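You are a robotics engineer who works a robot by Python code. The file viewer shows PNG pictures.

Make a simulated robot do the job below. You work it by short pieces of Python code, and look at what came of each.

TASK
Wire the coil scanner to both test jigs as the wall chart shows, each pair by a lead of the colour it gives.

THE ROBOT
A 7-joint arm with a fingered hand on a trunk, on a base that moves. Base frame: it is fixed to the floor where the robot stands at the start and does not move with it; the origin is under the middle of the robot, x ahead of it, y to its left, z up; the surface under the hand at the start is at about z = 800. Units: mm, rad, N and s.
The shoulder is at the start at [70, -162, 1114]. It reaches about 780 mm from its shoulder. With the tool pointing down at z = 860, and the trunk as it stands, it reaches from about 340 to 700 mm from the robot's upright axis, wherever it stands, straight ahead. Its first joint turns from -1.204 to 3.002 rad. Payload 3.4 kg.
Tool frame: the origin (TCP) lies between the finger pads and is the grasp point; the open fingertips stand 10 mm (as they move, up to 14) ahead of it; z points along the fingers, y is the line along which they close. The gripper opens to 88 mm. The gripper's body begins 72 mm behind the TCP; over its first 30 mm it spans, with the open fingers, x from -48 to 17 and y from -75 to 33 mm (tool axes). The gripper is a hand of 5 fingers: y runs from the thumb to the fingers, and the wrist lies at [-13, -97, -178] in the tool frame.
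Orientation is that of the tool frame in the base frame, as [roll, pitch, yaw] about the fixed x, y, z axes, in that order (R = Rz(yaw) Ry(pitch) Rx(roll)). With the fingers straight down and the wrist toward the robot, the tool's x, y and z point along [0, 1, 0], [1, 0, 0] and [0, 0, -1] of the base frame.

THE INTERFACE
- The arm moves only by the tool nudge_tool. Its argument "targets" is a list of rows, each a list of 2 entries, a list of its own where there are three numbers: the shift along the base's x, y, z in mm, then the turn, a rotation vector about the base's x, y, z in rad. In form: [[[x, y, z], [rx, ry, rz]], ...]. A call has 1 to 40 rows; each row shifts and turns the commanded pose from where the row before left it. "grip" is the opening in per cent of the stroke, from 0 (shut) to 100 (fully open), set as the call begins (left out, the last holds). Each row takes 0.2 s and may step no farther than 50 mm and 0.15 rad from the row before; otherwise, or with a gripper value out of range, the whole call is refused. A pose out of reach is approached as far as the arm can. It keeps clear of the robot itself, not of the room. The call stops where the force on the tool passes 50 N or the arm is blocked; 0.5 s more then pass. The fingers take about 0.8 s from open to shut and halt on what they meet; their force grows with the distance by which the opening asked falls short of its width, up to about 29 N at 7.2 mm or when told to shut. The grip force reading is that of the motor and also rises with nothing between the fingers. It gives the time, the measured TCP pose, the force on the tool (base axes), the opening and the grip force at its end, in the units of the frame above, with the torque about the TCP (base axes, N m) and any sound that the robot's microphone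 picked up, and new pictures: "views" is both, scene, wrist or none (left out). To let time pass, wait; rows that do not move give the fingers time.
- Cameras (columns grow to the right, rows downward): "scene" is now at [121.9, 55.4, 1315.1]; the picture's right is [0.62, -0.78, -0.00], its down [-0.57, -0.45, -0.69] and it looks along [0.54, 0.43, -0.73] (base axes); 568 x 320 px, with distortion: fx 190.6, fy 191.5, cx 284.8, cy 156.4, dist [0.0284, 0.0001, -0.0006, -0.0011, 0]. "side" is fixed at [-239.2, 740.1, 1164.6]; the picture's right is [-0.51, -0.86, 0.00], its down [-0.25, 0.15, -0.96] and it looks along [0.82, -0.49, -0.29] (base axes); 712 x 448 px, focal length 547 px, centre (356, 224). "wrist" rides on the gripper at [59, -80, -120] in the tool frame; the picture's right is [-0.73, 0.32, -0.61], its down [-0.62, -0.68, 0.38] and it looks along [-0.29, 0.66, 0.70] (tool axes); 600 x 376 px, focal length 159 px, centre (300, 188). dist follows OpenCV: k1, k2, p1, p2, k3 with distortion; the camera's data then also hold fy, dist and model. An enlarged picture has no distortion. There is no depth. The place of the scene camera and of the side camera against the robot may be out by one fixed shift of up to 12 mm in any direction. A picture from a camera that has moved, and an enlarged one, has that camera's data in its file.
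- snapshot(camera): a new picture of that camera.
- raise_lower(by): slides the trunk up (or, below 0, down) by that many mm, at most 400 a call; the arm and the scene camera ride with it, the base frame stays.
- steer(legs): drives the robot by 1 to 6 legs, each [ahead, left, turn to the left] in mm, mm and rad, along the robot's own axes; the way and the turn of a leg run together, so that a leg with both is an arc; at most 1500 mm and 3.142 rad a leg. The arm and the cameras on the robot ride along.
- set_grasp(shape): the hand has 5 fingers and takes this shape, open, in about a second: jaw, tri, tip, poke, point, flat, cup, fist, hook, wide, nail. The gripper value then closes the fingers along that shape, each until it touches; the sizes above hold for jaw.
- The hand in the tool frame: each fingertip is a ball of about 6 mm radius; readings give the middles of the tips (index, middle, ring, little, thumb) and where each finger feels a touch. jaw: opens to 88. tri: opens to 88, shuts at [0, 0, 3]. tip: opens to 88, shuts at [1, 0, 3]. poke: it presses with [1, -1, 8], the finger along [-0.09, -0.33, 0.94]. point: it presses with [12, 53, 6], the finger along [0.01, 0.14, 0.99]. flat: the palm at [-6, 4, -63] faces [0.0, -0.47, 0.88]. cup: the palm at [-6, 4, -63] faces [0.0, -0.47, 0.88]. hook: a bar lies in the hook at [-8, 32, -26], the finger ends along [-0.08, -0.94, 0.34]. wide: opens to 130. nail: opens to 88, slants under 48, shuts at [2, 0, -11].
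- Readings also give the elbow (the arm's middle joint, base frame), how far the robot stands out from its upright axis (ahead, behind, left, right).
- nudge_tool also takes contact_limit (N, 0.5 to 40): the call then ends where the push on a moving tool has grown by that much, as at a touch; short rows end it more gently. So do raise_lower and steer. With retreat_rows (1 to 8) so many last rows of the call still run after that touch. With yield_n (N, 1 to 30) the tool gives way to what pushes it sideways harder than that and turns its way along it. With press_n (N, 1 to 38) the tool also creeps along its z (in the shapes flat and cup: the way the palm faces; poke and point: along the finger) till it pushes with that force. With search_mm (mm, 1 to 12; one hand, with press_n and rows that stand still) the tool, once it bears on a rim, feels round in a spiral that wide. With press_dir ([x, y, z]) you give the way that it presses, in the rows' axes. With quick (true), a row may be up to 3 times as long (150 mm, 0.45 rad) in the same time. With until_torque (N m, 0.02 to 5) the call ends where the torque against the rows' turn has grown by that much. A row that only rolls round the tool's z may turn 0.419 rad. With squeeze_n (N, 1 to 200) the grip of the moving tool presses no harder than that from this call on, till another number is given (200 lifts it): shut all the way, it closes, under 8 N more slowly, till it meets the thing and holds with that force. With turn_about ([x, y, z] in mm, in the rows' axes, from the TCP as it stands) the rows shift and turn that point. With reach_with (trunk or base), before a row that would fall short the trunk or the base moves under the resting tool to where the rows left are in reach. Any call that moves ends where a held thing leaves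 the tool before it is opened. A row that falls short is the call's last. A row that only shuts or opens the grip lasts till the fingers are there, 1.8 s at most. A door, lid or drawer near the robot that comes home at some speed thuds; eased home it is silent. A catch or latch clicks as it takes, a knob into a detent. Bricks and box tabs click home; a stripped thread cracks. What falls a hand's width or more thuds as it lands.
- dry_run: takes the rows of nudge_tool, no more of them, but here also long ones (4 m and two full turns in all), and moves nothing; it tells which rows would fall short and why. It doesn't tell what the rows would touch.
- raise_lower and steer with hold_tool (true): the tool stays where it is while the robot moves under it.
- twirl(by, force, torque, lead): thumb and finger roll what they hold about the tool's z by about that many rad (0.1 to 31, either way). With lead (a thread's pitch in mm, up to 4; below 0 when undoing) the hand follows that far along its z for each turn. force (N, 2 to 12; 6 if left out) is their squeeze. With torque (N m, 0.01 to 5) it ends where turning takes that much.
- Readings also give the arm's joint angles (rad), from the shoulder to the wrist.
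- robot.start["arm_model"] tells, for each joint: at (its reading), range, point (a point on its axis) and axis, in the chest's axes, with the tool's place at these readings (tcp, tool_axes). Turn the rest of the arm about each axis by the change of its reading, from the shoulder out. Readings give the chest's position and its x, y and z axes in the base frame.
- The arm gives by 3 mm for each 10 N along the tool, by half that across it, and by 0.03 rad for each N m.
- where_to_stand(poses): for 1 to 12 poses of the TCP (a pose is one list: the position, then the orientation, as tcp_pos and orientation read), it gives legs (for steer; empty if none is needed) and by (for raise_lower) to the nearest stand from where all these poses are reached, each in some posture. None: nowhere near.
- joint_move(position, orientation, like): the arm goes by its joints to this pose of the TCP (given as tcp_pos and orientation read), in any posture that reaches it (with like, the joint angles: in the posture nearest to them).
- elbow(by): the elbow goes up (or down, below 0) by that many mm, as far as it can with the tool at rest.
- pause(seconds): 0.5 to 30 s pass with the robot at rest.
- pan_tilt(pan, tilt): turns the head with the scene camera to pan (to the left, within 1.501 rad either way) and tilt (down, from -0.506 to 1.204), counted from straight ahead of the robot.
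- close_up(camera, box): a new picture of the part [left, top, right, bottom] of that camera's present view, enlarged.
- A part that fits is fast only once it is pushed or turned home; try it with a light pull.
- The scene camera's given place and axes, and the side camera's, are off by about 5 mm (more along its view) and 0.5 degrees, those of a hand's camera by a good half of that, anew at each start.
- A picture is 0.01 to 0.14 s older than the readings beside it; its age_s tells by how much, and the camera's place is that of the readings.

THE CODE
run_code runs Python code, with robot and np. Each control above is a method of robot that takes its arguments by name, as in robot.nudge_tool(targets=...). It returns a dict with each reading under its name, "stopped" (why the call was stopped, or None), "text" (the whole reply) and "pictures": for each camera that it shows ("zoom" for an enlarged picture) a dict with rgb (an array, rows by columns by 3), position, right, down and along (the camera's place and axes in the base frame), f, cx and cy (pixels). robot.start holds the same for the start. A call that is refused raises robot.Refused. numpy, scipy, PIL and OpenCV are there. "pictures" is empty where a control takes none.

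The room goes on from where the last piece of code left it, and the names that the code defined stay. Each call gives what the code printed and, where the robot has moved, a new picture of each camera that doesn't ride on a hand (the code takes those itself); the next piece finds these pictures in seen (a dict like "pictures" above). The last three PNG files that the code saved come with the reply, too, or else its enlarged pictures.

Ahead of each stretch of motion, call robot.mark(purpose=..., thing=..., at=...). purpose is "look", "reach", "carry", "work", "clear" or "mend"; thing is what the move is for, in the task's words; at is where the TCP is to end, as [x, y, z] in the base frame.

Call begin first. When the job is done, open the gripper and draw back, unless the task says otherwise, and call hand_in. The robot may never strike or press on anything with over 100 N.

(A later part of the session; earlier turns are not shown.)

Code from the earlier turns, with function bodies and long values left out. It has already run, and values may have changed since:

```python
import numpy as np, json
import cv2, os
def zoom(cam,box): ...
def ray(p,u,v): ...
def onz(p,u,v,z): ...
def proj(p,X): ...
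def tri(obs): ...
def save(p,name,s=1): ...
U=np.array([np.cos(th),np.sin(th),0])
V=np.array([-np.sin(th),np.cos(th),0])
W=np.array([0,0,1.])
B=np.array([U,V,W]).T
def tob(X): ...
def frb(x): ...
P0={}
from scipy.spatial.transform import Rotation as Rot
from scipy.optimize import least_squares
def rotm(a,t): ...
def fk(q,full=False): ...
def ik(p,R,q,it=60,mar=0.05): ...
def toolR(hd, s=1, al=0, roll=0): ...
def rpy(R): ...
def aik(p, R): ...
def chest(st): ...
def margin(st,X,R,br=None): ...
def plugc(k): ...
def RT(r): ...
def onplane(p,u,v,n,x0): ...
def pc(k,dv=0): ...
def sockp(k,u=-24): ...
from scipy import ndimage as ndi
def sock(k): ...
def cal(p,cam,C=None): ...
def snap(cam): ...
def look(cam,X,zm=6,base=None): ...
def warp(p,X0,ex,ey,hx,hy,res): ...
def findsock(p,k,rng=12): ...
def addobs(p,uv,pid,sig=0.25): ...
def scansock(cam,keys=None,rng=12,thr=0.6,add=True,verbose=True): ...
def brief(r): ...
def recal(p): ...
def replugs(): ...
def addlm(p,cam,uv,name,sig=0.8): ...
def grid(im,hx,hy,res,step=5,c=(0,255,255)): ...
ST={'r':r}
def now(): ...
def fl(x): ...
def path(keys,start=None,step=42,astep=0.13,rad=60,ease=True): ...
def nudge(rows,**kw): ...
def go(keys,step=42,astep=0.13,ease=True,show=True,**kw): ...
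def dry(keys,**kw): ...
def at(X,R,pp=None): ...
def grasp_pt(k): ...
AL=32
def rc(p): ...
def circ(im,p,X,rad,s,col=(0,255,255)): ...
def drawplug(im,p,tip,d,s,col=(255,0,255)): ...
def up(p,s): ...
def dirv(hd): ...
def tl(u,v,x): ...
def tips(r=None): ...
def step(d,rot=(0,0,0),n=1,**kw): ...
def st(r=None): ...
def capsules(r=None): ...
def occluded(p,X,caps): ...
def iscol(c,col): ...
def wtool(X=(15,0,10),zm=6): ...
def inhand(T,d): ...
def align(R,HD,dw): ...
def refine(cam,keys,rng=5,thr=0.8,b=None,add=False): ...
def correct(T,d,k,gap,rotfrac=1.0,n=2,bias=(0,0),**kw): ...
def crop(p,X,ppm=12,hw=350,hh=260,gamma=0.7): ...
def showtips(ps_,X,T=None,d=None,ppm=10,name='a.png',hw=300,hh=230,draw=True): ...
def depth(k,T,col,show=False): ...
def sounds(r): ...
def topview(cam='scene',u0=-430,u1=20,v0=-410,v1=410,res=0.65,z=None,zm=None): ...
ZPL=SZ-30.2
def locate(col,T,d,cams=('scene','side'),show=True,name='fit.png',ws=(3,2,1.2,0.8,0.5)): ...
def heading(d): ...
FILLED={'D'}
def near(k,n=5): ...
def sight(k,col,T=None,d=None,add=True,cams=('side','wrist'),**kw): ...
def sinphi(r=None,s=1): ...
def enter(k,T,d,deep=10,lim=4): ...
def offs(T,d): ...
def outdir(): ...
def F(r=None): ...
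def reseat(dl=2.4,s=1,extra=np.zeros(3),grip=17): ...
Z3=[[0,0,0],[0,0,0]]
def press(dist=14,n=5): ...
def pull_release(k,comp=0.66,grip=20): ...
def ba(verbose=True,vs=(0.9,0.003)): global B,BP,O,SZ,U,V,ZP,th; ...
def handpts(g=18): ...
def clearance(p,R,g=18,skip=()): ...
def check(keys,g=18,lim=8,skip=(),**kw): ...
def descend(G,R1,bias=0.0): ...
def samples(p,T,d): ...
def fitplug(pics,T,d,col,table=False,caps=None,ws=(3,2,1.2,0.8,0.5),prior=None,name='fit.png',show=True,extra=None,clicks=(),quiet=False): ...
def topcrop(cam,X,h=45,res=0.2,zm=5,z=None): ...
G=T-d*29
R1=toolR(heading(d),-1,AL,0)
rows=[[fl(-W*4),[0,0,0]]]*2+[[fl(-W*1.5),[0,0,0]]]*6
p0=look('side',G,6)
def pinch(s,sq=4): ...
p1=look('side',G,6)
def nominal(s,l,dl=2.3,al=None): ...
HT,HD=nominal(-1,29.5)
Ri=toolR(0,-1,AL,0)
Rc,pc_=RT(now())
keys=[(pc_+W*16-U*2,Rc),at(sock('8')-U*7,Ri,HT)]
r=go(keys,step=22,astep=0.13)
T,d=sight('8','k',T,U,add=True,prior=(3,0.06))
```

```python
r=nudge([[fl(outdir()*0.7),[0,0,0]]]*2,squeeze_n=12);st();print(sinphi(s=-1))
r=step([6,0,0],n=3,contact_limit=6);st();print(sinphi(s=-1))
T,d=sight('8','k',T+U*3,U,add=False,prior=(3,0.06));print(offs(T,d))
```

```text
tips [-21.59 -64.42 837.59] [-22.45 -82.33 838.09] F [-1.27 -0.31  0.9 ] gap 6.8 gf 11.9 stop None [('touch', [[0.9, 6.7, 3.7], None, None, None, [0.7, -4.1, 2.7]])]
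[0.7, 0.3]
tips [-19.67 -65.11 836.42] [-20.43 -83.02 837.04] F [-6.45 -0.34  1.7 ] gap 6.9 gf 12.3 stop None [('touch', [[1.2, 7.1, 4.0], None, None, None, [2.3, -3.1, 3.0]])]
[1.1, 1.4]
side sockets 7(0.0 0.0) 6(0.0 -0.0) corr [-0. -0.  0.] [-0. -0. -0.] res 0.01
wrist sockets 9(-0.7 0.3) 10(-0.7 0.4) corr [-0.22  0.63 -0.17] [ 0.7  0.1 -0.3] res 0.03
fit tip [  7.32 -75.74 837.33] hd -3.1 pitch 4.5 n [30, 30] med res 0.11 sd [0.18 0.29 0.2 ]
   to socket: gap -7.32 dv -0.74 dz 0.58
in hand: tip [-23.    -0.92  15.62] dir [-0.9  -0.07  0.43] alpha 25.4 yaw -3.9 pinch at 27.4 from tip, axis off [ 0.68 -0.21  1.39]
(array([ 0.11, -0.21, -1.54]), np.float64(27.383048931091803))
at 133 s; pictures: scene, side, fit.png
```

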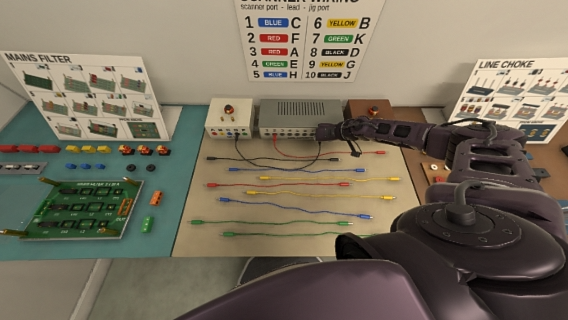

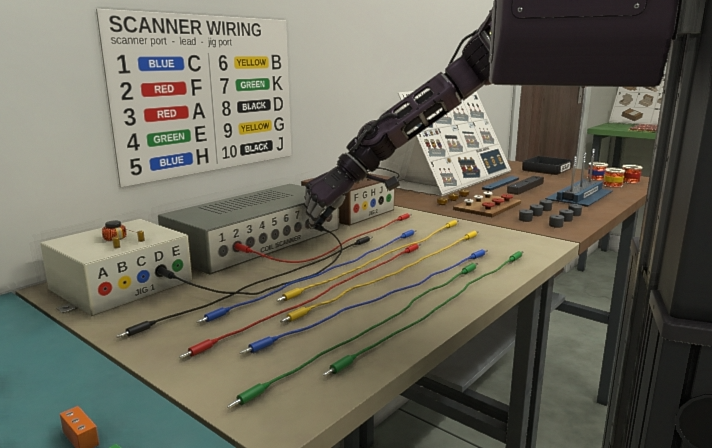

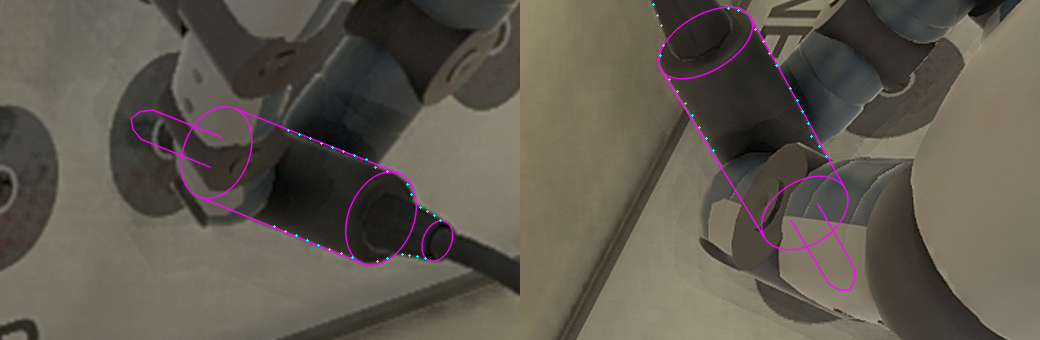

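```python
r=step([1.5,-1.1,1.7],n=2);st();print(sinphi(s=-1))
T,d=sight('8','k',T+U*1,U,add=False,prior=(3,0.06));print(offs(T,d))
```

```text
tips [-15.98 -66.36 837.64] [-16.74 -84.27 838.23] F [-6.16  0.83  0.1 ] gap 6.9 gf 12.1 stop None [('touch', [[1.3, 6.9, 4.0], None, None, None, [1.5, -3.8, 3.6]])]
[1.2, 1.5]
side sockets 7(0.0 0.0) 6(0.0 -0.0) corr [-0. -0.  0.] [-0.  0. -0.] res 0.01
wrist sockets 9(-0.5 -0.1) 10(-0.5 -0.1) corr [-0.01  0.54  0.09] [ 0.1 -0.   0. ] res 0.01
fit tip [ 10.51 -75.23 837.43] hd -1.0 pitch 2.1 n [29, 29] med res 0.07 sd [0.16 0.27 0.18]
   to socket: gap -10.51 dv -0.23 dz 0.68
in hand: tip [-22.04   0.86  16.33] dir [-0.88 -0.03  0.47] alpha 27.8 yaw -1.8 pinch at 26.8 from tip, axis off [0.68 0.56 1.33]
(array([ 0.07,  0.56, -1.5 ]), np.float64(26.82121110321351))
at 134 s; pictures: scene, side, fit.png
```

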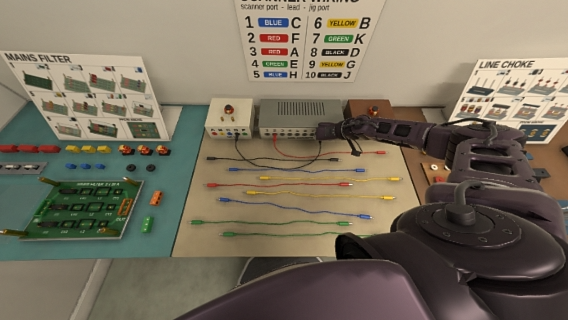

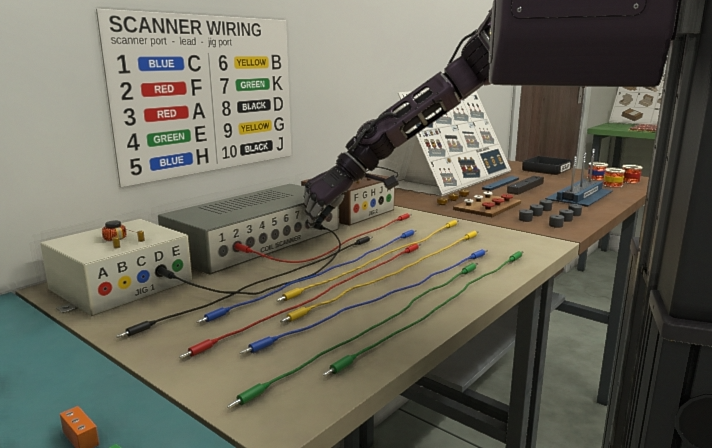

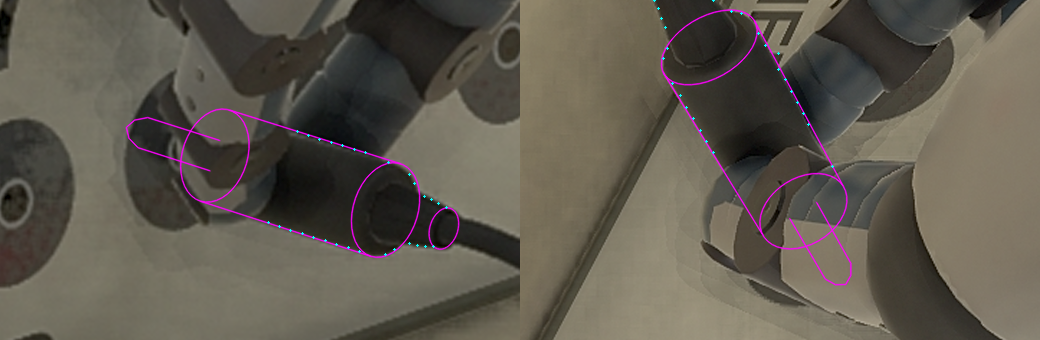

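```python
def mid_true():
    Rt,pt=RT(now());x=ST['fix_wrist'].x;f=np.array(now()['fingertips']);y=0.5*(f[0,1]+f[4,1])/2
    return pt+x[:3]+Rt@np.array([0.2,y-0.1,2.9])
def off_sock(k,c=None):
    c=mid_true() if c is None else c;Rt,_=RT(now());v=sock(k)-c;y=Rt[:,1]-U*(Rt[:,1]@U);y/=np.linalg.norm(y)
    return float(v@outdir()),float(v@y),float(v@U),y
def off_plug(T,d):
    c=mid_true();v=T-d*((T-c)@d)-c;y=off_sock('A')[3];return round(float(v@outdir()),2),round(float(v@y),2),round(float((T-c)@d),1)
print('to socket axis',off_sock('8')[:3],'to plug axis',off_plug(T,d))
dl,dy,du,yv=off_sock('8')
r=step([-3.6,0,0],n=1);print(F())
o=outdir()*(dl+0.8)+yv*dy-U*(27.5-du)
r=nudge([Z3,[fl(o*0.5),[0,0,0]],[fl(o*0.5),[0,0,0]]],grip=17);st()
T,d=sight('8','k',T,U,add=False,prior=(3,0.06));print('to socket axis',off_sock('8')[:3],'to plug axis',off_plug(T,d))
```

```text
to socket axis (1.3257250971855061, 0.4448117540725745, 15.468636930761273) to plug axis (1.61, 0.67, 25.9)
[-0.41 -0.6  -0.3 ]
tips [-28.6  -64.21 837.11] [-28.28 -91.   837.8 ] F [-0.66  0.23 -0.2 ] gap 14.6 gf 0.1 stop None []
side sockets 8(0.1 -0.0) 7(0.1 -0.0) 6(0.0 -0.0) corr [-0.01 -0.01  0.01] [-0. -0. -0.] res 0.03
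wrist sockets 9(1.0 -0.2) 10(0.9 -0.1) corr [ 0.16 -0.89  0.07] [-0.  -0.  -0.2] res 0.01
fit tip [ 10.5  -76.19 836.71] hd -0.4 pitch 0.8 n [28, 25] med res 0.08 sd [0.16 0.26 0.21]
   to socket: gap -10.50 dv -1.19 dz -0.04
in hand: tip [-32.67   0.26  22.65] dir [-0.87 -0.02  0.49] alpha 29.4 yaw -1.1 pinch at 38.9 from tip, axis off [0.59 1.72 1.11]
to socket axis (0.6219613029272584, 3.235184696558733, 27.669427957730388) to plug axis (1.16, 2.34, 38.1)
at 136 s; pictures: scene, side, fit.png
```

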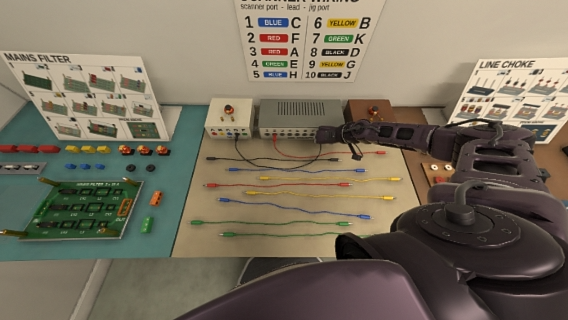

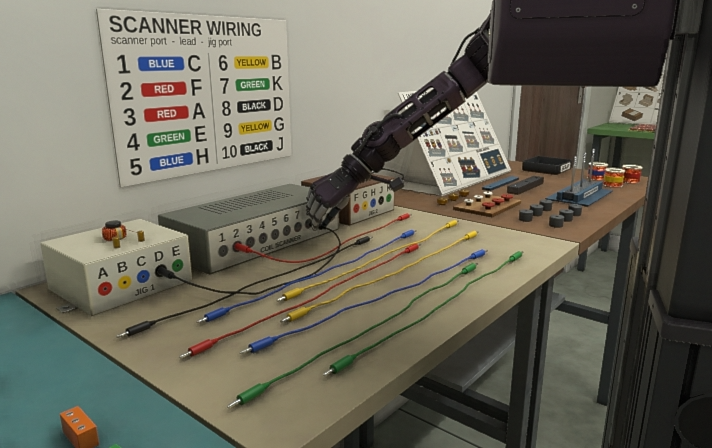

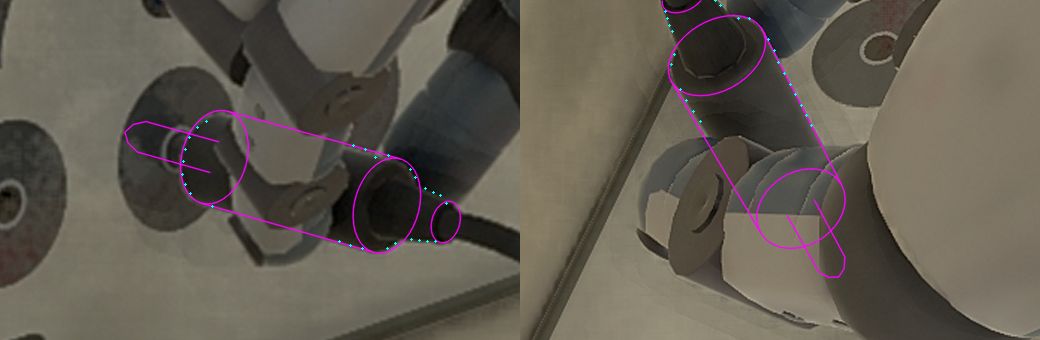

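```python
def refine(cam,keys,rng=5,thr=0.8,b=None,add=False,quiet=False):
    b=b or snap(cam);obs=[];caps=capsules()
    for k in keys:
        if occluded(b,sock(k)[None],[(a,c,r_*0.8) for a,c,r_ in caps])[0]: continue
        p=look(cam,sock(k),6,b)
        if p is None: continue
        f=findsock(p,k,rng)
        if f is None or f[1]<thr: continue
        obs.append((k,np.array([(f[0][0]-p['cx'])/p['f'],(f[0][1]-p['cy'])/p['f']]),f[3]))
        if add: addobs(p,f[0],k)
    Rc=np.array([b['right'],b['down'],b['along']]).T;piv=np.array(now()['tcp_pos']) if cam=='wrist' else b['position']
    def un(x):
        Q=Rot.from_rotvec(x[3:]).as_matrix();return piv+Q@(b['position']-piv)+x[:3],Q@Rc
    def res(x):
        P,R_=un(x);o=[x[:3]/(0.8 if cam!='side' else 0.2),x[3:]/(0.0025 if cam!='side' else 0.0003)]
        for k,xy,_ in obs:
            Y=R_.T@(sock(k)-P);o.append((Y[:2]/Y[2]-xy)*Y[2]/0.1)
        return np.concatenate(o)
    s=least_squares(res,np.zeros(6),loss='soft_l1',f_scale=2,x_scale=[1,1,1,.003,.003,.003])
    if not quiet: print(cam,'sockets',' '.join('%s(%.1f %.1f)'%(k,*o) for k,_,o in obs),'corr',s.x[:3]@B,'res',(np.abs(s.fun[6:]).max()*0.1).round(2) if obs else None)
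    def fix(p,x=None):
        if p is None: return None
        P,R_=un(fix.x if x is None else x);q=dict(p);q.update(position=P,right=R_[:,0],down=R_[:,1],along=R_[:,2]);return q
    fix.n=len(obs);fix.x=s.x;fix.res=res
    return fix
def edges(p,im,T,d,col,w,caps):
    S,N,K,a,b=samples(p,T,d);X=T-S[:,:1]*d+S[:,1:2]*a+S[:,2:3]*b
    uv=proj(p,X);tn=proj(p,X+d*0.1)-uv;n=proj(p,X+N*0.1)-uv
    side=(K<2)|(K==4);pn=np.c_[-tn[:,1],tn[:,0]];pn*=np.sign((pn*n).sum(1))[:,None];n[side]=pn[side];n/=np.linalg.norm(n,axis=1)[:,None]
    ppm=p['f']/((X-p['position'])@p['along']);ppm[side]=np.abs(((proj(p,X+a*0.1)-uv)*n).sum(1))[side]*10
    ts=np.arange(-w-1.2,w+1.21,0.1)
    Q=(uv[:,None,:]+n[:,None,:]*(ts[None,:,None]*ppm[:,None,None])-0.5).astype(np.float32)
    pr=cv2.remap(im,Q[...,0],Q[...,1],cv2.INTER_LINEAR);lp=np.log(pr+25)
    k=max(2,int(round(10/ppm.mean()*1.0)));g=np.zeros(pr.shape[:2]);g[:,k:-k]=np.linalg.norm(lp[:,2*k:]-lp[:,:-2*k],axis=2)
    ic=iscol(pr,col).astype(float);inn=np.roll(ndi.uniform_filter1d(ic,5,axis=1),8,1);out=np.roll(ndi.uniform_filter1d(ic,5,axis=1),-8,1)
    bar=(K%2==0)[:,None];win=(np.abs(ts)<=w+1e-6)*np.exp(-0.5*(ts/(1.3*w))**2)
    i1=np.where(K==1)[0];h=len(i1)//2;gc=g.copy()
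    calm=np.roll(ndi.uniform_filter1d(g,5,axis=1),-(k+4),1);gp=np.sqrt(np.clip(np.minimum(g,0.6)-calm,1e-4,None))
    pair=gp[i1[:h]]*gp[i1[h:]][:,::-1];gc[i1[:h]]=pair;gc[i1[h:]]=pair[:,::-1]
    sc_=gc*np.where(bar,inn*(1-(0.7 if col=='k' else 0.95)*out),1)*win
    j=sc_.argmax(1);ii=np.arange(len(j));jj=np.clip(j[:,None]+np.arange(-3,4),0,len(ts)-1);gg=gc[ii[:,None],jj]**4+1e-12;tb=(gg*ts[jj]).sum(1)/gg.sum(1)
    ok=(sc_[ii,j]>np.where(K==1,0.04,0.07))&~occluded(p,X,caps)&(uv[:,0]>5)&(uv[:,1]>5)&(uv[:,0]<im.shape[1]-5)&(uv[:,1]<im.shape[0]-5)
    ok&=tob(X)[:,0]<-0.5
    if w>2.5: ok&=K%2==0
    if w>1.5: ok&=K!=3
    return (p,S[ok],a,b,n[ok],(uv+n*(tb*ppm)[:,None])[ok],ppm[ok],np.array([1,0.8,0.8,0.6,0.9])[K[ok]]*min(1,ppm.mean()/3))
def plugcaps(skip=None): return [(sock(k)-U*3,sock(k)-U*26,7) for k in FILLED if k!=skip]+[(sock(k)-U*30,sock(k)-U*42,4.5) for k in FILLED if k!=skip]
def sight(k,col,T=None,d=None,inside=False,add=False,prior=(4,0.1),ws=(3,2,1.2,0.8,0.5),show=True,clicks=(),cams=('side','wrist'),name='fit.png'):
    Rt,pt=RT(now());fw=refine('wrist',near(k,7),rng=6,add=add);ST['fix_wrist']=fw
    if T is None: T=pt+fw.x[:3]+Rt@HT;d=Rt@HD
    T=np.array(T,float);d=np.array(d,float);T_0,d_0=T.copy(),d.copy();raw=[]
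    for c in cams:
        p=look(c,T-d*24,6 if c!='wrist' else 5.5)
        if c=='scene': p=refine('scene',near(k,7),rng=3)(p)
        if p is not None: raw.append(p)
    ims=[cv2.GaussianBlur(p['rgb'].astype(np.float32),(0,0),0.8) for p in raw];caps=capsules()+plugcaps(k);xw=fw.x.copy()
    for w in ws:
        D=[edges(fw(p,xw) if p['cam']=='wrist' else p,im,T,d,col,w,caps) for p,im in zip(raw,ims)]
        e1=np.cross(W,d);e1/=np.linalg.norm(e1);e2=np.cross(d,e1)
        def un(x): dd=d+e1*x[3]+e2*x[4];dd/=np.linalg.norm(dd);return T+x[:3],dd
        def res(x):
            T_,d_=un(x);o=[]
            for p,S,a,b,n,f,ppm,wt in D:
                if p['cam']=='wrist': p=fw(p,x[5:])
                if len(S): o.append(((proj(p,T_-S[:,:1]*d_+S[:,1:2]*a+S[:,2:3]*b)-f)*n).sum(1)/ppm*wt/0.25)
            for p,l,uv_ in clicks: o.append(np.tile((proj(p,T_-d_*l)-uv_)/(p['f']/((T_-p['position'])@p['along']))/0.3,6))
            o+=[(T_-d_*36-(T_0-d_0*36))/prior[0],(d_-d_0)/prior[1],fw.res(x[5:])]
            if inside: o.append(np.tile((T_-d_*((T_-sock(k))@U-2)-sock(k))@np.c_[V,W]/0.35,4))
            return np.concatenate(o)
        s=least_squares(res,np.r_[np.zeros(5),xw],loss='cauchy' if w<2.5 else 'soft_l1',f_scale=max(1.2,1.5*w),x_scale=[1,1,1,.03,.03,1,1,1,.003,.003,.003]);T,d=un(s.x);xw=s.x[5:]
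    fw.x=xw;C=np.linalg.inv(s.jac.T@s.jac+1e-9*np.eye(11));sd=np.sqrt(np.diag(B.T@C[:3,:3]@B));ST['sd']=sd;ST['n']=[len(x[1]) for x in D]
    ne=sum(ST['n']);ST['res']=np.median(np.abs(s.fun[:max(ne,1)]))*0.25;ST['pics']=[fw(p) if p['cam']=='wrist' else p for p in raw]
    if show:
        tiles=[];ST['tiles']=[]
        for (p_,S,a,b,n,f,ppm,wt),p in zip(D,ST['pics']):
            q=crop(p,T-d*26,7,240,160,0.75);ST['tiles'].append(q);im=q['rgb'].copy();drawplug(im,q,T,d,1);s_=q['f']/p['f']
            for x in f: cv2.circle(im,(int((x[0]-p['cx'])*s_+q['cx']),int((x[1]-p['cy'])*s_+q['cy'])),1,(0,255,255),-1)
            tiles.append(im)
        save(np.hstack(tiles),name)
    e=(T-sock(k))@B
    print('sight %s: depth %.2f dv %.2f dz %.2f hd %.1f pitch %.1f'%(k,*e,heading(d),np.degrees(np.arcsin(d[2]))),'n',ST['n'],'res %.2f'%ST['res'],'sd',sd,'corr',xw[:3]@B,'| tips to plug axis (out,y,l)',off_plug(T,d))
    return T,d
T,d=sight('8','k',T,U,inside=True);print(off_sock('8')[:3])
```

```text
wrist sockets 9(1.0 -0.2) 10(0.9 -0.1) corr [ 0.15 -0.89  0.07] res 0.01
sight 8: depth 10.01 dv -0.22 dz 0.13 hd 0.3 pitch 0.9 n [29, 27] res 0.12 sd [0.26 0.28 0.17] corr [-0.85 -1.09  0.62] | tips to plug axis (out,y,l) (1.63, 3.01, 38.7)
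(1.174451065439231, 3.4448711853928606, 28.68389029687012)
at 136 s; pictures: fit.png
```

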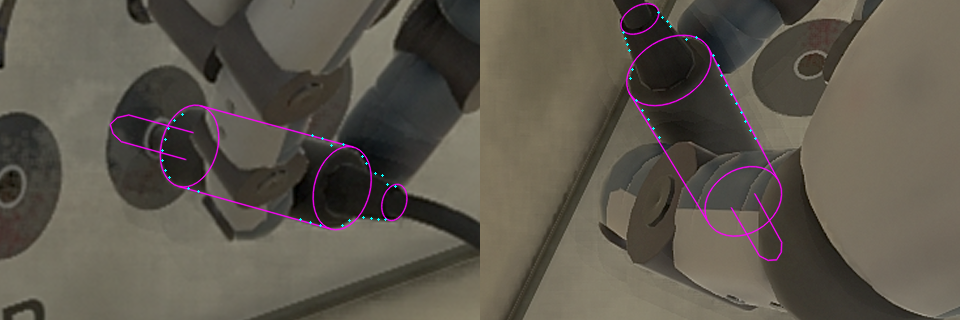

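```python
def firm(s):
    r=nudge([Z3],grip=0,squeeze_n=7.5);a=sinphi(s=s);f1=F()
    r=nudge([Z3],squeeze_n=16);b=sinphi(s=s)
    f=np.array(r['fingertips']);dist=np.linalg.norm(f[0]-f[4])
    if dist>15.5: r=nudge([Z3],squeeze_n=27);f=np.array(r['fingertips']);dist=np.linalg.norm(f[0]-f[4])
    print('firm',a,b,sinphi(s=s),'F',f1,F(),'dist %.1f'%dist,'gap',r['finger_gap'],r['gripper_force'])
    return dist>15 and np.linalg.norm(F()[1:])<4
def press(s,ff=(0,0),remain=6):
    tot=np.zeros(3)
    for i in range(7):
        f=F() if i else np.zeros(3);du=[8,5,3,2.5,2.5,2,2][i];df=[7,5,3,2,1,1,1][i]
        lat=np.array(ff)*df+np.clip(f[1:]*0.45,-2,2)*(np.abs(f[1:])>0.9);dd=np.r_[du,lat];tot+=dd
        r=step(dd,n=2 if du>3 else 1);snapd=bool(sounds(r));fi=np.array(r['fingertips'])
        print(' push',F(),sounds(r),'tips',tob(sum(tips())/2),sinphi(s=s),'dist %.1f'%np.linalg.norm(fi[0]-fi[4]))
        if snapd or F()[0]<-23 or np.linalg.norm(fi[0]-fi[4])<14.5: break
    ST['lat']=tot[1:];return snapd
dl,dy,du,yv=off_sock('8')
r=nudge([[fl(outdir()*(dl+1.0)+yv*(dy-0.3)+U*0.7),[0,0,0]]])
if firm(-1): ok=press(-1,ff=(-0.35,0.25))
```

```text
firm [-1.5, 0.3] [-2.2, -0.5] [-1.6, -1.2] F [1.05 0.91 0.4 ] [ 0.88 -1.14  0.6 ] dist 19.5 gap 7.3 12.1
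 push [-8.24  1.53 -2.  ] [] tips [-27.73 -76.1  834.76] [-0.4, -1.5] dist 17.6
 push [-13.83   2.8   -2.8 ] [] tips [-24.73 -75.1  834.9 ] [-0.2, -0.7] dist 16.2
 push [-12.32   1.65  -2.6 ] ['heard: snap'] tips [-19.38 -74.83 833.22] [-0.8, -2.0] dist 16.8
at 142 s; pictures: scene, side
```

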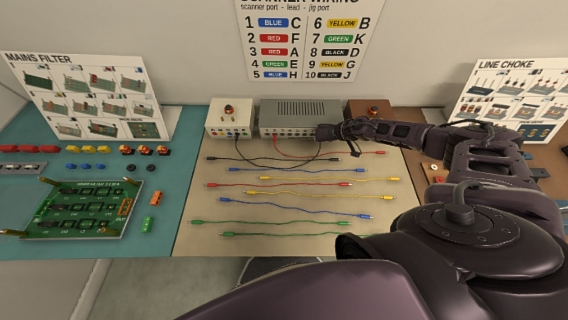

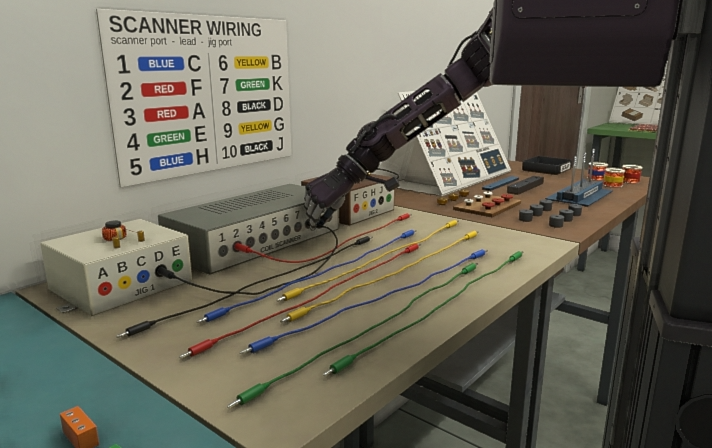

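```python
def pull_release(k,comp=0.72,grip=18):
    f0=-F()[0];lat=-ST.get('lat',np.zeros(2));r=step([-(f0+3.0)*comp,*lat],n=3);print('pull',F(),sounds(r),'tips',tob(sum(tips())/2))
    ST['pull']=F()[0]
    robot.mark(purpose='clear',thing=ST['thing'],at=fl(now()['tcp_pos']))
    r=nudge([[fl(U*F()[0]*comp*0.5),[0,0,0]]]*2+[Z3],grip=grip);print('open',r['finger_gap'],F());FILLED.add(k)
pull_release('8')
T,d=sight('8','k',sock('8')+U*16,U,inside=True,prior=(1.5,0.05))
save(topview('side',u0=-230,res=0.7,zm=3),'c.png')
```

```text
pull [ 2.02 -0.9   0.2 ] [] tips [-23.38 -75.18 833.93]
open 16.2 [ 0.31 -0.32 -0.4 ]
wrist sockets 9(-1.1 0.2) 10(-1.2 0.2) 3(-1.1 -0.1) corr [-0.03  1.14 -0.1 ] res 0.03
sight 8: depth 16.13 dv -0.33 dz -0.21 hd -0.9 pitch -1.0 n [23, 22] res 0.14 sd [0.25 0.26 0.22] corr [-0.12  1.13 -0.02] | tips to plug axis (out,y,l) (-2.33, -2.77, 37.2)
at 145 s; pictures: scene, side, fit.png, c.png
```

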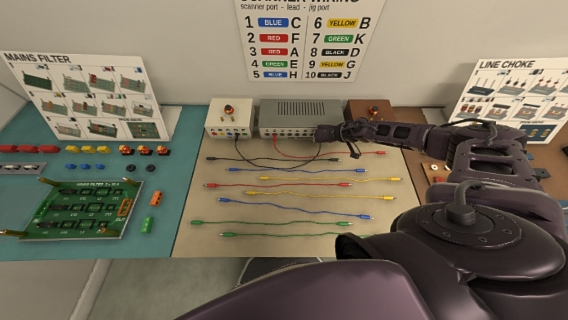

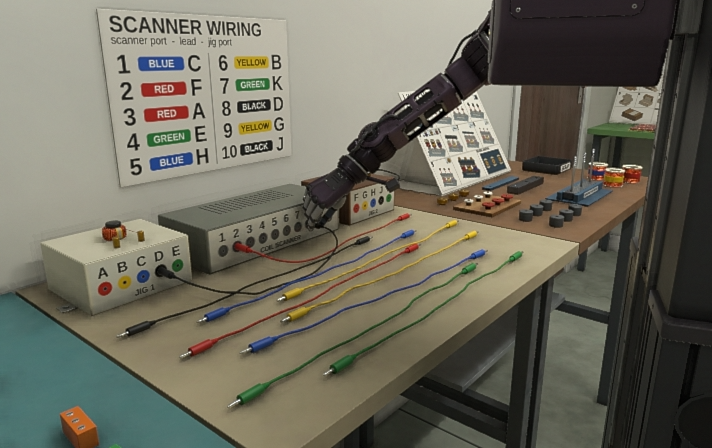

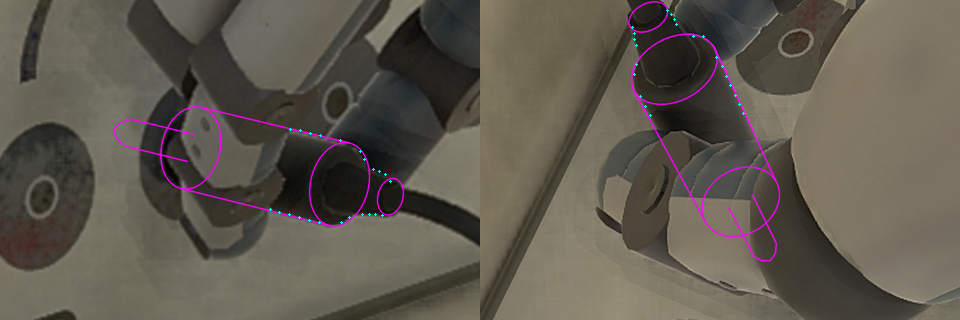

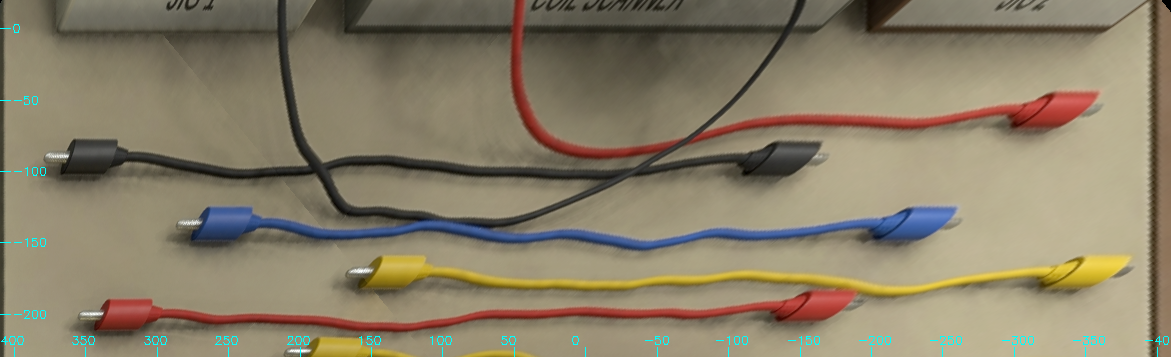

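```python
COL={'k':'black','r':'red','b':'blue','y':'yellow','g':'green'}
def portname(k): return ('scanner port ' if k.isdigit() else 'jig port ')+k
def retreat_key():
    Rc,pc_=RT(now());return (pc_-outdir()*22-U*10,Rc)
def reach(col,k,T,d,s,via=(),l=37,grip=20,bias=0.3,lift=40,al=None,step_=38,dryonly=False,first=True,**kw):
    global G,R1
    ST.update(thing='%s lead, plug for %s'%(COL[col],portname(k)),col=col,k=k,s=s,l=l,al=al or AL)
    G=T-d*l;G[2]=ZPL;R1=toolR(heading(d),s,ST['al'],0)
    keys=([retreat_key()] if first else [])+[at(frb(x),toolR(h,ss,ST['al'],0)) if not isinstance(h,np.ndarray) else at(frb(x),h) for x,h,ss in via]+[at(G+W*lift,R1),at(G+W*13+R1[:,1]*bias,R1)]
    check(keys,g=15,lim=6,step=step_,astep=0.14)
    if dryonly: return
    robot.mark(purpose='reach',thing=ST['thing'],at=fl(at(G+W*2,R1)[0]))
    r=go(keys,step=step_,astep=0.14,grip=grip,**kw);ST['bias']=bias
    return r
def hovercheck(T,d,show=True):
    """plug as the hand camera sees it, against where the fixed cameras put it"""
    pw=look('wrist',G,5.5);Tw,dw=fitplug([pw],T,d,ST['col'],table=True,prior=(3,0.05),show=False,quiet=True)
    Gw=Tw-dw*ST['l'];e=Gw-G;c=sum(tips())/2
    print('hover: wrist-vs-fixed lateral %.1f along %.1f, hd diff %.1f n %s; tips lateral off %.1f, height %.1f'%(e@R1[:,1],e@d,heading(dw)-heading(d),ST['n'],(c-G)@R1[:,1],c[2]-G[2]))
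    if show: showtips([look('side',G,6),pw],G+W*6,T,d,6,hw=240,hh=150,name='h.png')
    return np.clip(e@R1[:,1],-2,2)*0.5
def grab(corr=0.0,sq=4):
    c=sum(tips())/2;lat=R1[:,1]*((G-c)@R1[:,1]*0.7+ST['bias']*0.7+corr);lat[2]=0;h=c[2]-G[2]
    rows=[[fl(lat/2-W*(h-6)/2),[0,0,0]]]*2+[[fl(-W*1.5),[0,0,0]]]*7
    r=nudge(rows,contact_limit=2.0);zt=np.mean([x[2] for x in tips()])-G[2]
    print('touch down: height %.1f'%zt,'F',F(),r.get('touch'),'stop' if r['stopped'] else 'NO STOP')
    if zt>3.6 or not r['stopped']: return False
    r=nudge([[fl(W*0.3),[0,0,0]]],grip=0,squeeze_n=sq);f=np.array(r['fingertips']);dist=np.linalg.norm(f[0]-f[4])
    print('pinch dist %.1f'%dist,'gap',r['finger_gap'],'gf',r['gripper_force'],'below',sinphi(s=ST['s']),'F',F(),f[0],f[4])
    return dist>18.6 and r['finger_gap']>5.5
def carry(via=(),roll=0,lift=16,step_=30,gap=7,dryonly=False,**kw):
    global HT,HD
    k,s=ST['k'],ST['s'];HT,HD=nominal(s,ST['l']+0.3,al=ST['al']);HT=HT+ST.get('dHT%d'%s,0)
    Ri=toolR(0,s,ST['al'],roll);Rc,pc_=RT(now())
    keys=[(pc_+W*lift,Rc)]+[at(frb(x),toolR(h,s,ST['al'],ro)) for x,h,ro in via]+[at(sock(k)-U*gap,Ri,HT)]
    check(keys,g=10,lim=6,step=step_,astep=0.13)
    if dryonly: return
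    robot.mark(purpose='carry',thing=ST['thing'],at=fl(keys[-1][0]))
    r=go(keys,step=step_,astep=0.13,**kw);print('held: gap',r['finger_gap'],sinphi(s=s))
    if r['stopped']: return None,None
    return sight(k,ST['col'],add=True)
ST['dHT-1']=np.array([0,0,-1.2])
T,d=locate('k',P0['k2R'][0],dirv(-90.6),cams=('side',),show=False)
r=reach('k','10',T,d,-1,via=[([-70,-100,872],-45,-1)],lift=36)
c=hovercheck(T,d)
```

```text
fit tip [ -97.01 -160.83  806.55] hd -89.9 pitch 0.0 n [61] med res 0.09 sd [0.13 0.16 0.01]
clear: {'plug8': (1.4, 'thumb', 0.02)} | every row is in reach
go 14 rows; err [0.25 0.55 0.31] [ 0.03  0.22 -0.02] F [ 0.28 -0.1   0.4 ] gap 17.9 0.1 q [ 1.25  0.8  -2.35  1.78  0.37 -1.39  1.85] cz 1282.8 stop None
hover: wrist-vs-fixed lateral 0.7 along -0.3, hd diff -1.4 n [31]; tips lateral off -0.6, height 13.5
at 149 s; pictures: scene, side, h.png
```

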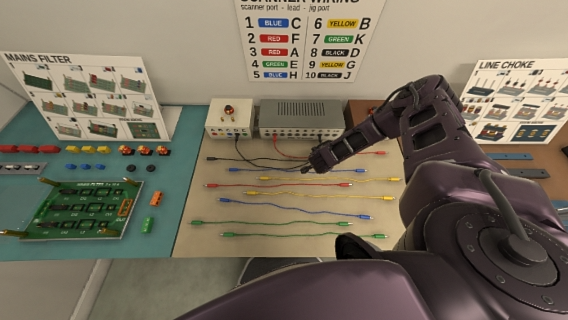

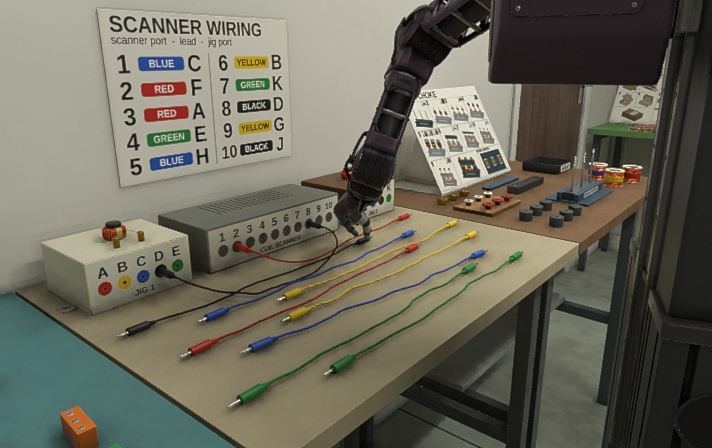

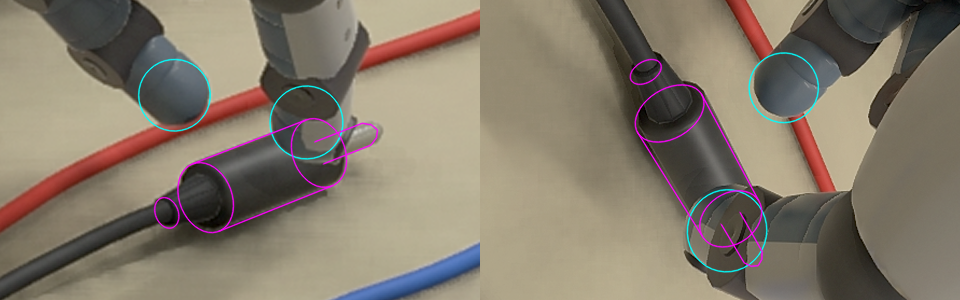

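```python
if grab(c): T,d=carry(via=[([-72,-130,838],-40,0)])
```

```text
touch down: height 1.5 F [-0.6  0.1  1.2] [[3.1, 16.0, 9.6], None, None, None, None] stop
pinch dist 20.4 gap 4.2 gf 4.2 below [3.6, 1.0] F [0.57 0.12 2.1 ] [1.2 9.  3. ] [ -0.4 -11.3   2.3]
at 152 s; pictures: scene, side
```

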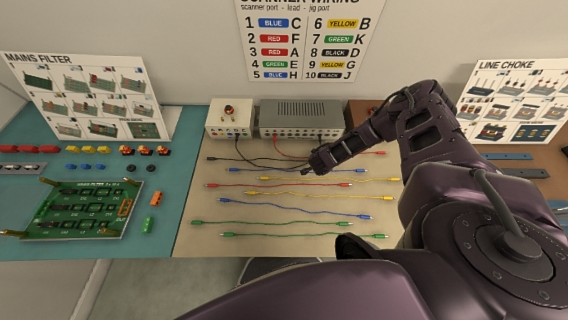

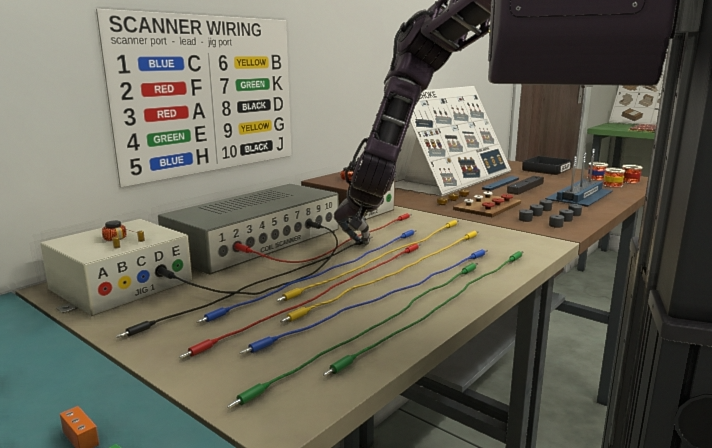

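```python
robot.mark(purpose='carry',thing=ST['thing'],at=fl(sock('10')-U*44))
def lift(h=9):
    r=nudge([[fl(W*h*0.3),[0,0,0]],[fl(W*h*0.7),[0,0,0]]]);f=np.array(r['fingertips']);dist=np.linalg.norm(f[0]-f[4])
    print('lifted dist %.1f'%dist,'gap',r['finger_gap'],'gf',r['gripper_force'],'below',sinphi(s=ST['s']),r['stopped']);return dist
dist=lift()
showtips([look('side',G+W*9,6),look('wrist',G+W*9,6)],G+W*9,None,None,10,hw=280,hh=170,name='h.png',draw=False)
```

```text
lifted dist 20.4 gap 2.3 gf 2.8 below [1.6, 1.7] None
at 153 s; pictures: scene, side, h.png
```

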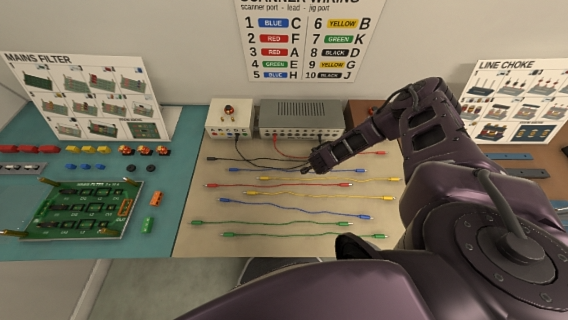

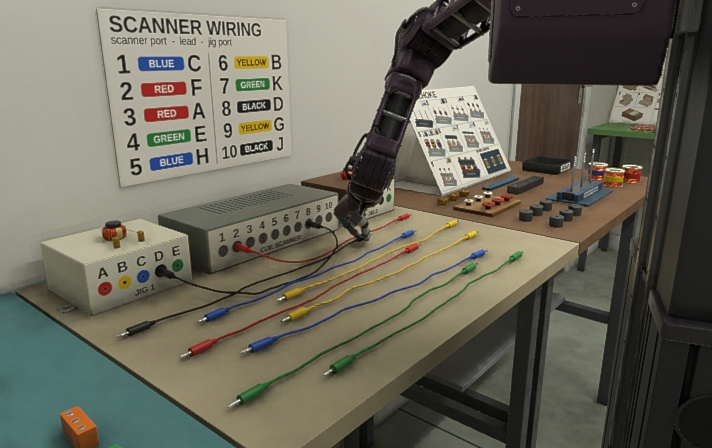

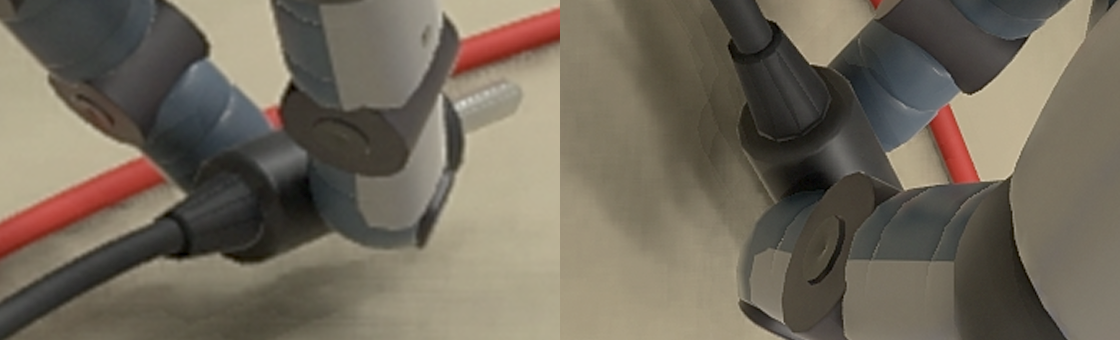

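```python
T,d=carry(via=[([-72,-130,838],-40,0)],lift=8)
```

```text
clear: {} | every row is in reach
go 14 rows; err [-0.27 -2.2  -0.77] [ 0.32 -0.37 -0.49] F [-0.86 -0.34 -0.4 ] gap 2.9 2.8 q [ 1.26  1.2  -2.31  1.47 -2.22 -0.33  2.74] cz 1282.2 stop None
held: gap 2.9 [1.8, 0.5]
wrist sockets F(0.5 -0.8) corr [ 0.24 -0.48  0.6 ] res 0.01
sight 10: depth -8.31 dv -3.04 dz 1.04 hd -3.8 pitch 3.0 n [42, 22] res 0.08 sd [0.4  0.52 0.23] corr [-0.15 -0.49  0.66] | tips to plug axis (out,y,l) (2.19, 1.86, 35.8)
at 157 s; pictures: scene, side, fit.png
```

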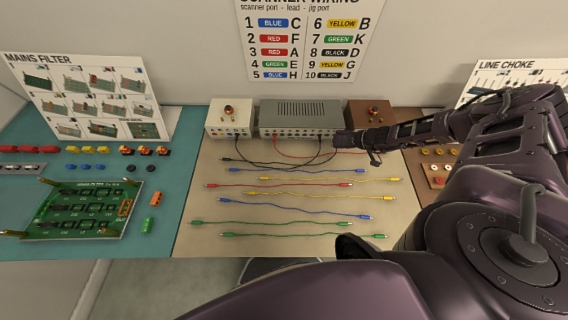

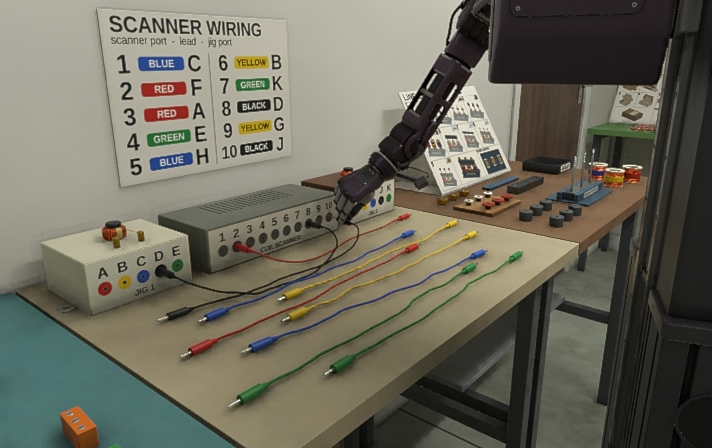

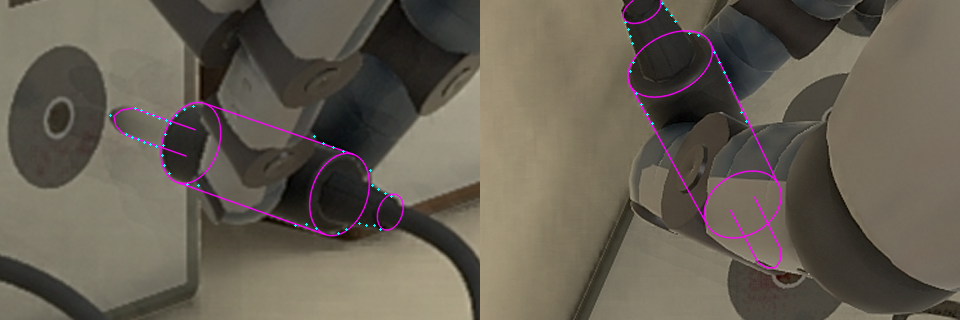

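```python
def enter(T,d,deep=7.5,lim=3):
    k=ST['k'];ST['thing']='%s lead, plug into %s'%(COL[ST['col']],portname(k))
    Rt,pt=RT(now());c=np.cross(d,U);Q=Rot.from_rotvec(c).as_matrix()
    gap=min(3.5,-(T-sock(k))@U);dt=sock(k)-U*gap-T;sh=dt+(Q-np.eye(3))@(pt-T)
    robot.mark(purpose='work',thing=ST['thing'],at=fl(pt+sh+U*(gap+16)))
    rows=[[fl(sh/2),fl(c/2)]]*2+[[fl(U*(gap+deep)/4),[0,0,0]]]*4
    r=nudge(rows,contact_limit=lim);adv=(np.array(r['tcp_pos'])-pt-sh)@U-gap
    print('enter: depth by arm %.1f'%adv,'F',F(),'gap',r['finger_gap'],r['gripper_force'],sinphi(s=ST['s']),(r['stopped'] or '')[:50])
    return sight(k,ST['col'],sock(k)+U*np.clip(adv,-1,deep),U,prior=(3,0.08),inside=adv>3.5)
T,d=enter(T,d)
```

```text
enter: depth by arm 5.8 F [-0.09  0.66 -0.2 ] gap 3.1 3.2 [1.6, 1.9] stopped in row 6: the force on the tool changed by
wrist sockets F(0.7 0.3) corr [-0.15 -0.7  -0.21] res 0.01
sight 10: depth 5.06 dv -0.03 dz 0.08 hd -0.2 pitch 1.8 n [35, 21] res 0.10 sd [0.23 0.17 0.13] corr [-0.98 -0.73 -0.06] | tips to plug axis (out,y,l) (2.48, 0.13, 35.9)
at 159 s; pictures: scene, side, fit.png
```

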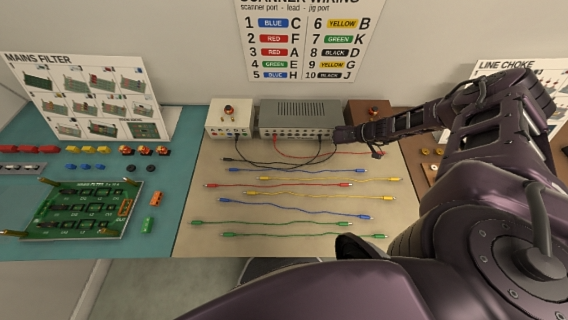

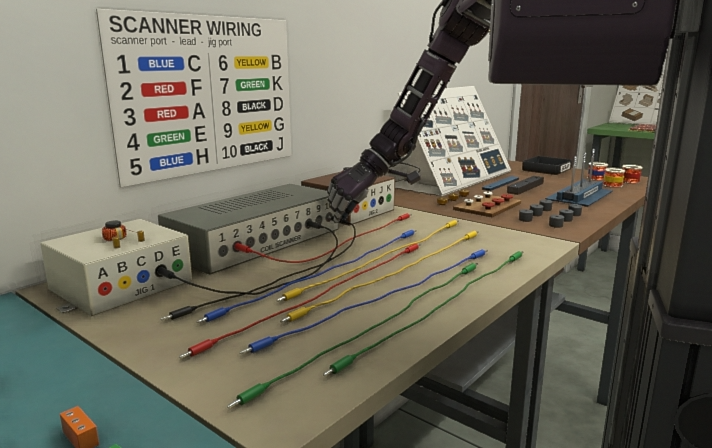

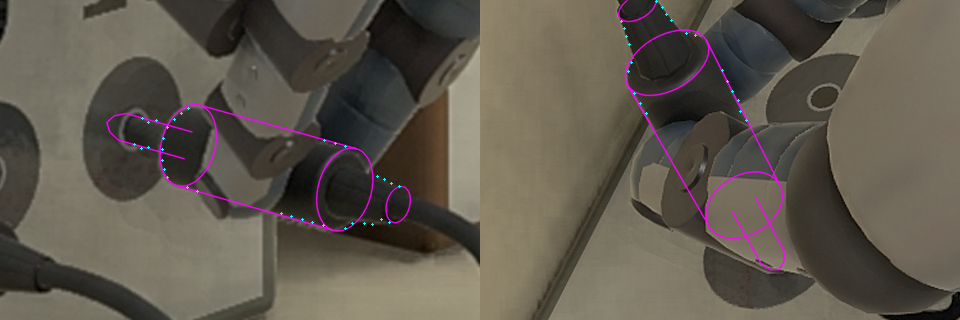

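```python
def deepen(T,d,to=8.5):
    k,s=ST['k'],ST['s'];dep=(T-sock(k))@U;ST['lat2']=np.zeros(2)
    if dep>=7.5: return T
    f0=max(0,-F()[0]);du=(to-dep)+(5.5-f0)*0.6;lat=np.array([-0.15,0.08])*5 if s<0 else np.zeros(2);ST['lat2']=lat
    r=nudge([Z3]+[[fl(np.r_[du,lat]@B.T/2),[0,0,0]]]*2,squeeze_n=10);f=np.array(r['fingertips'])
    print('deepen: F',F(),'dist %.1f'%np.linalg.norm(f[0]-f[4]),r['gripper_force'],sinphi(s=s));return T+U*(to-dep)
def loosen(T,d,dl,dy,l,grip=17,want=38):
    k,s=ST['k'],ST['s'];f0=-F()[0];yv=off_sock(k)[3]
    back=np.r_[-f0*0.6,-ST['lat2']]@B.T;o=outdir()*(dl+0.5)+yv*dy-U*np.clip(want-l,-3,12)
    r=nudge([[fl(back),[0,0,0]],[fl(o*0.3),[0,0,0]],[fl(o*0.7),[0,0,0]]],grip=grip);print('loose: gap',r['finger_gap'],'F',F())
    return sight(k,ST['col'],T,U,prior=(3,0.08),inside=True)
dl,dy,l=off_plug(T,d)
T=deepen(T,d)
T,d=loosen(T,d,dl-0.5,0,l);print('to socket axis',off_sock(ST['k'])[:3])
```

```text
deepen: F [-3.57 -0.26 -0.2 ] dist 17.2 10.2 [0.7, 1.1]
loose: gap 16.6 F [-0.76  0.26  0.2 ]
wrist sockets F(-0.7 -1.2) corr [0.47 0.69 0.84] res 0.02
sight 10: depth 9.24 dv -0.11 dz 0.22 hd -0.5 pitch 1.3 n [29, 26] res 0.09 sd [0.24 0.19 0.15] corr [-1.12  0.73  1.78] | tips to plug axis (out,y,l) (2.73, -0.59, 38.4)
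to socket axis (2.05328211612781, -0.8182522361231167, 29.184229246954096)
at 161 s; pictures: scene, side, fit.png
```

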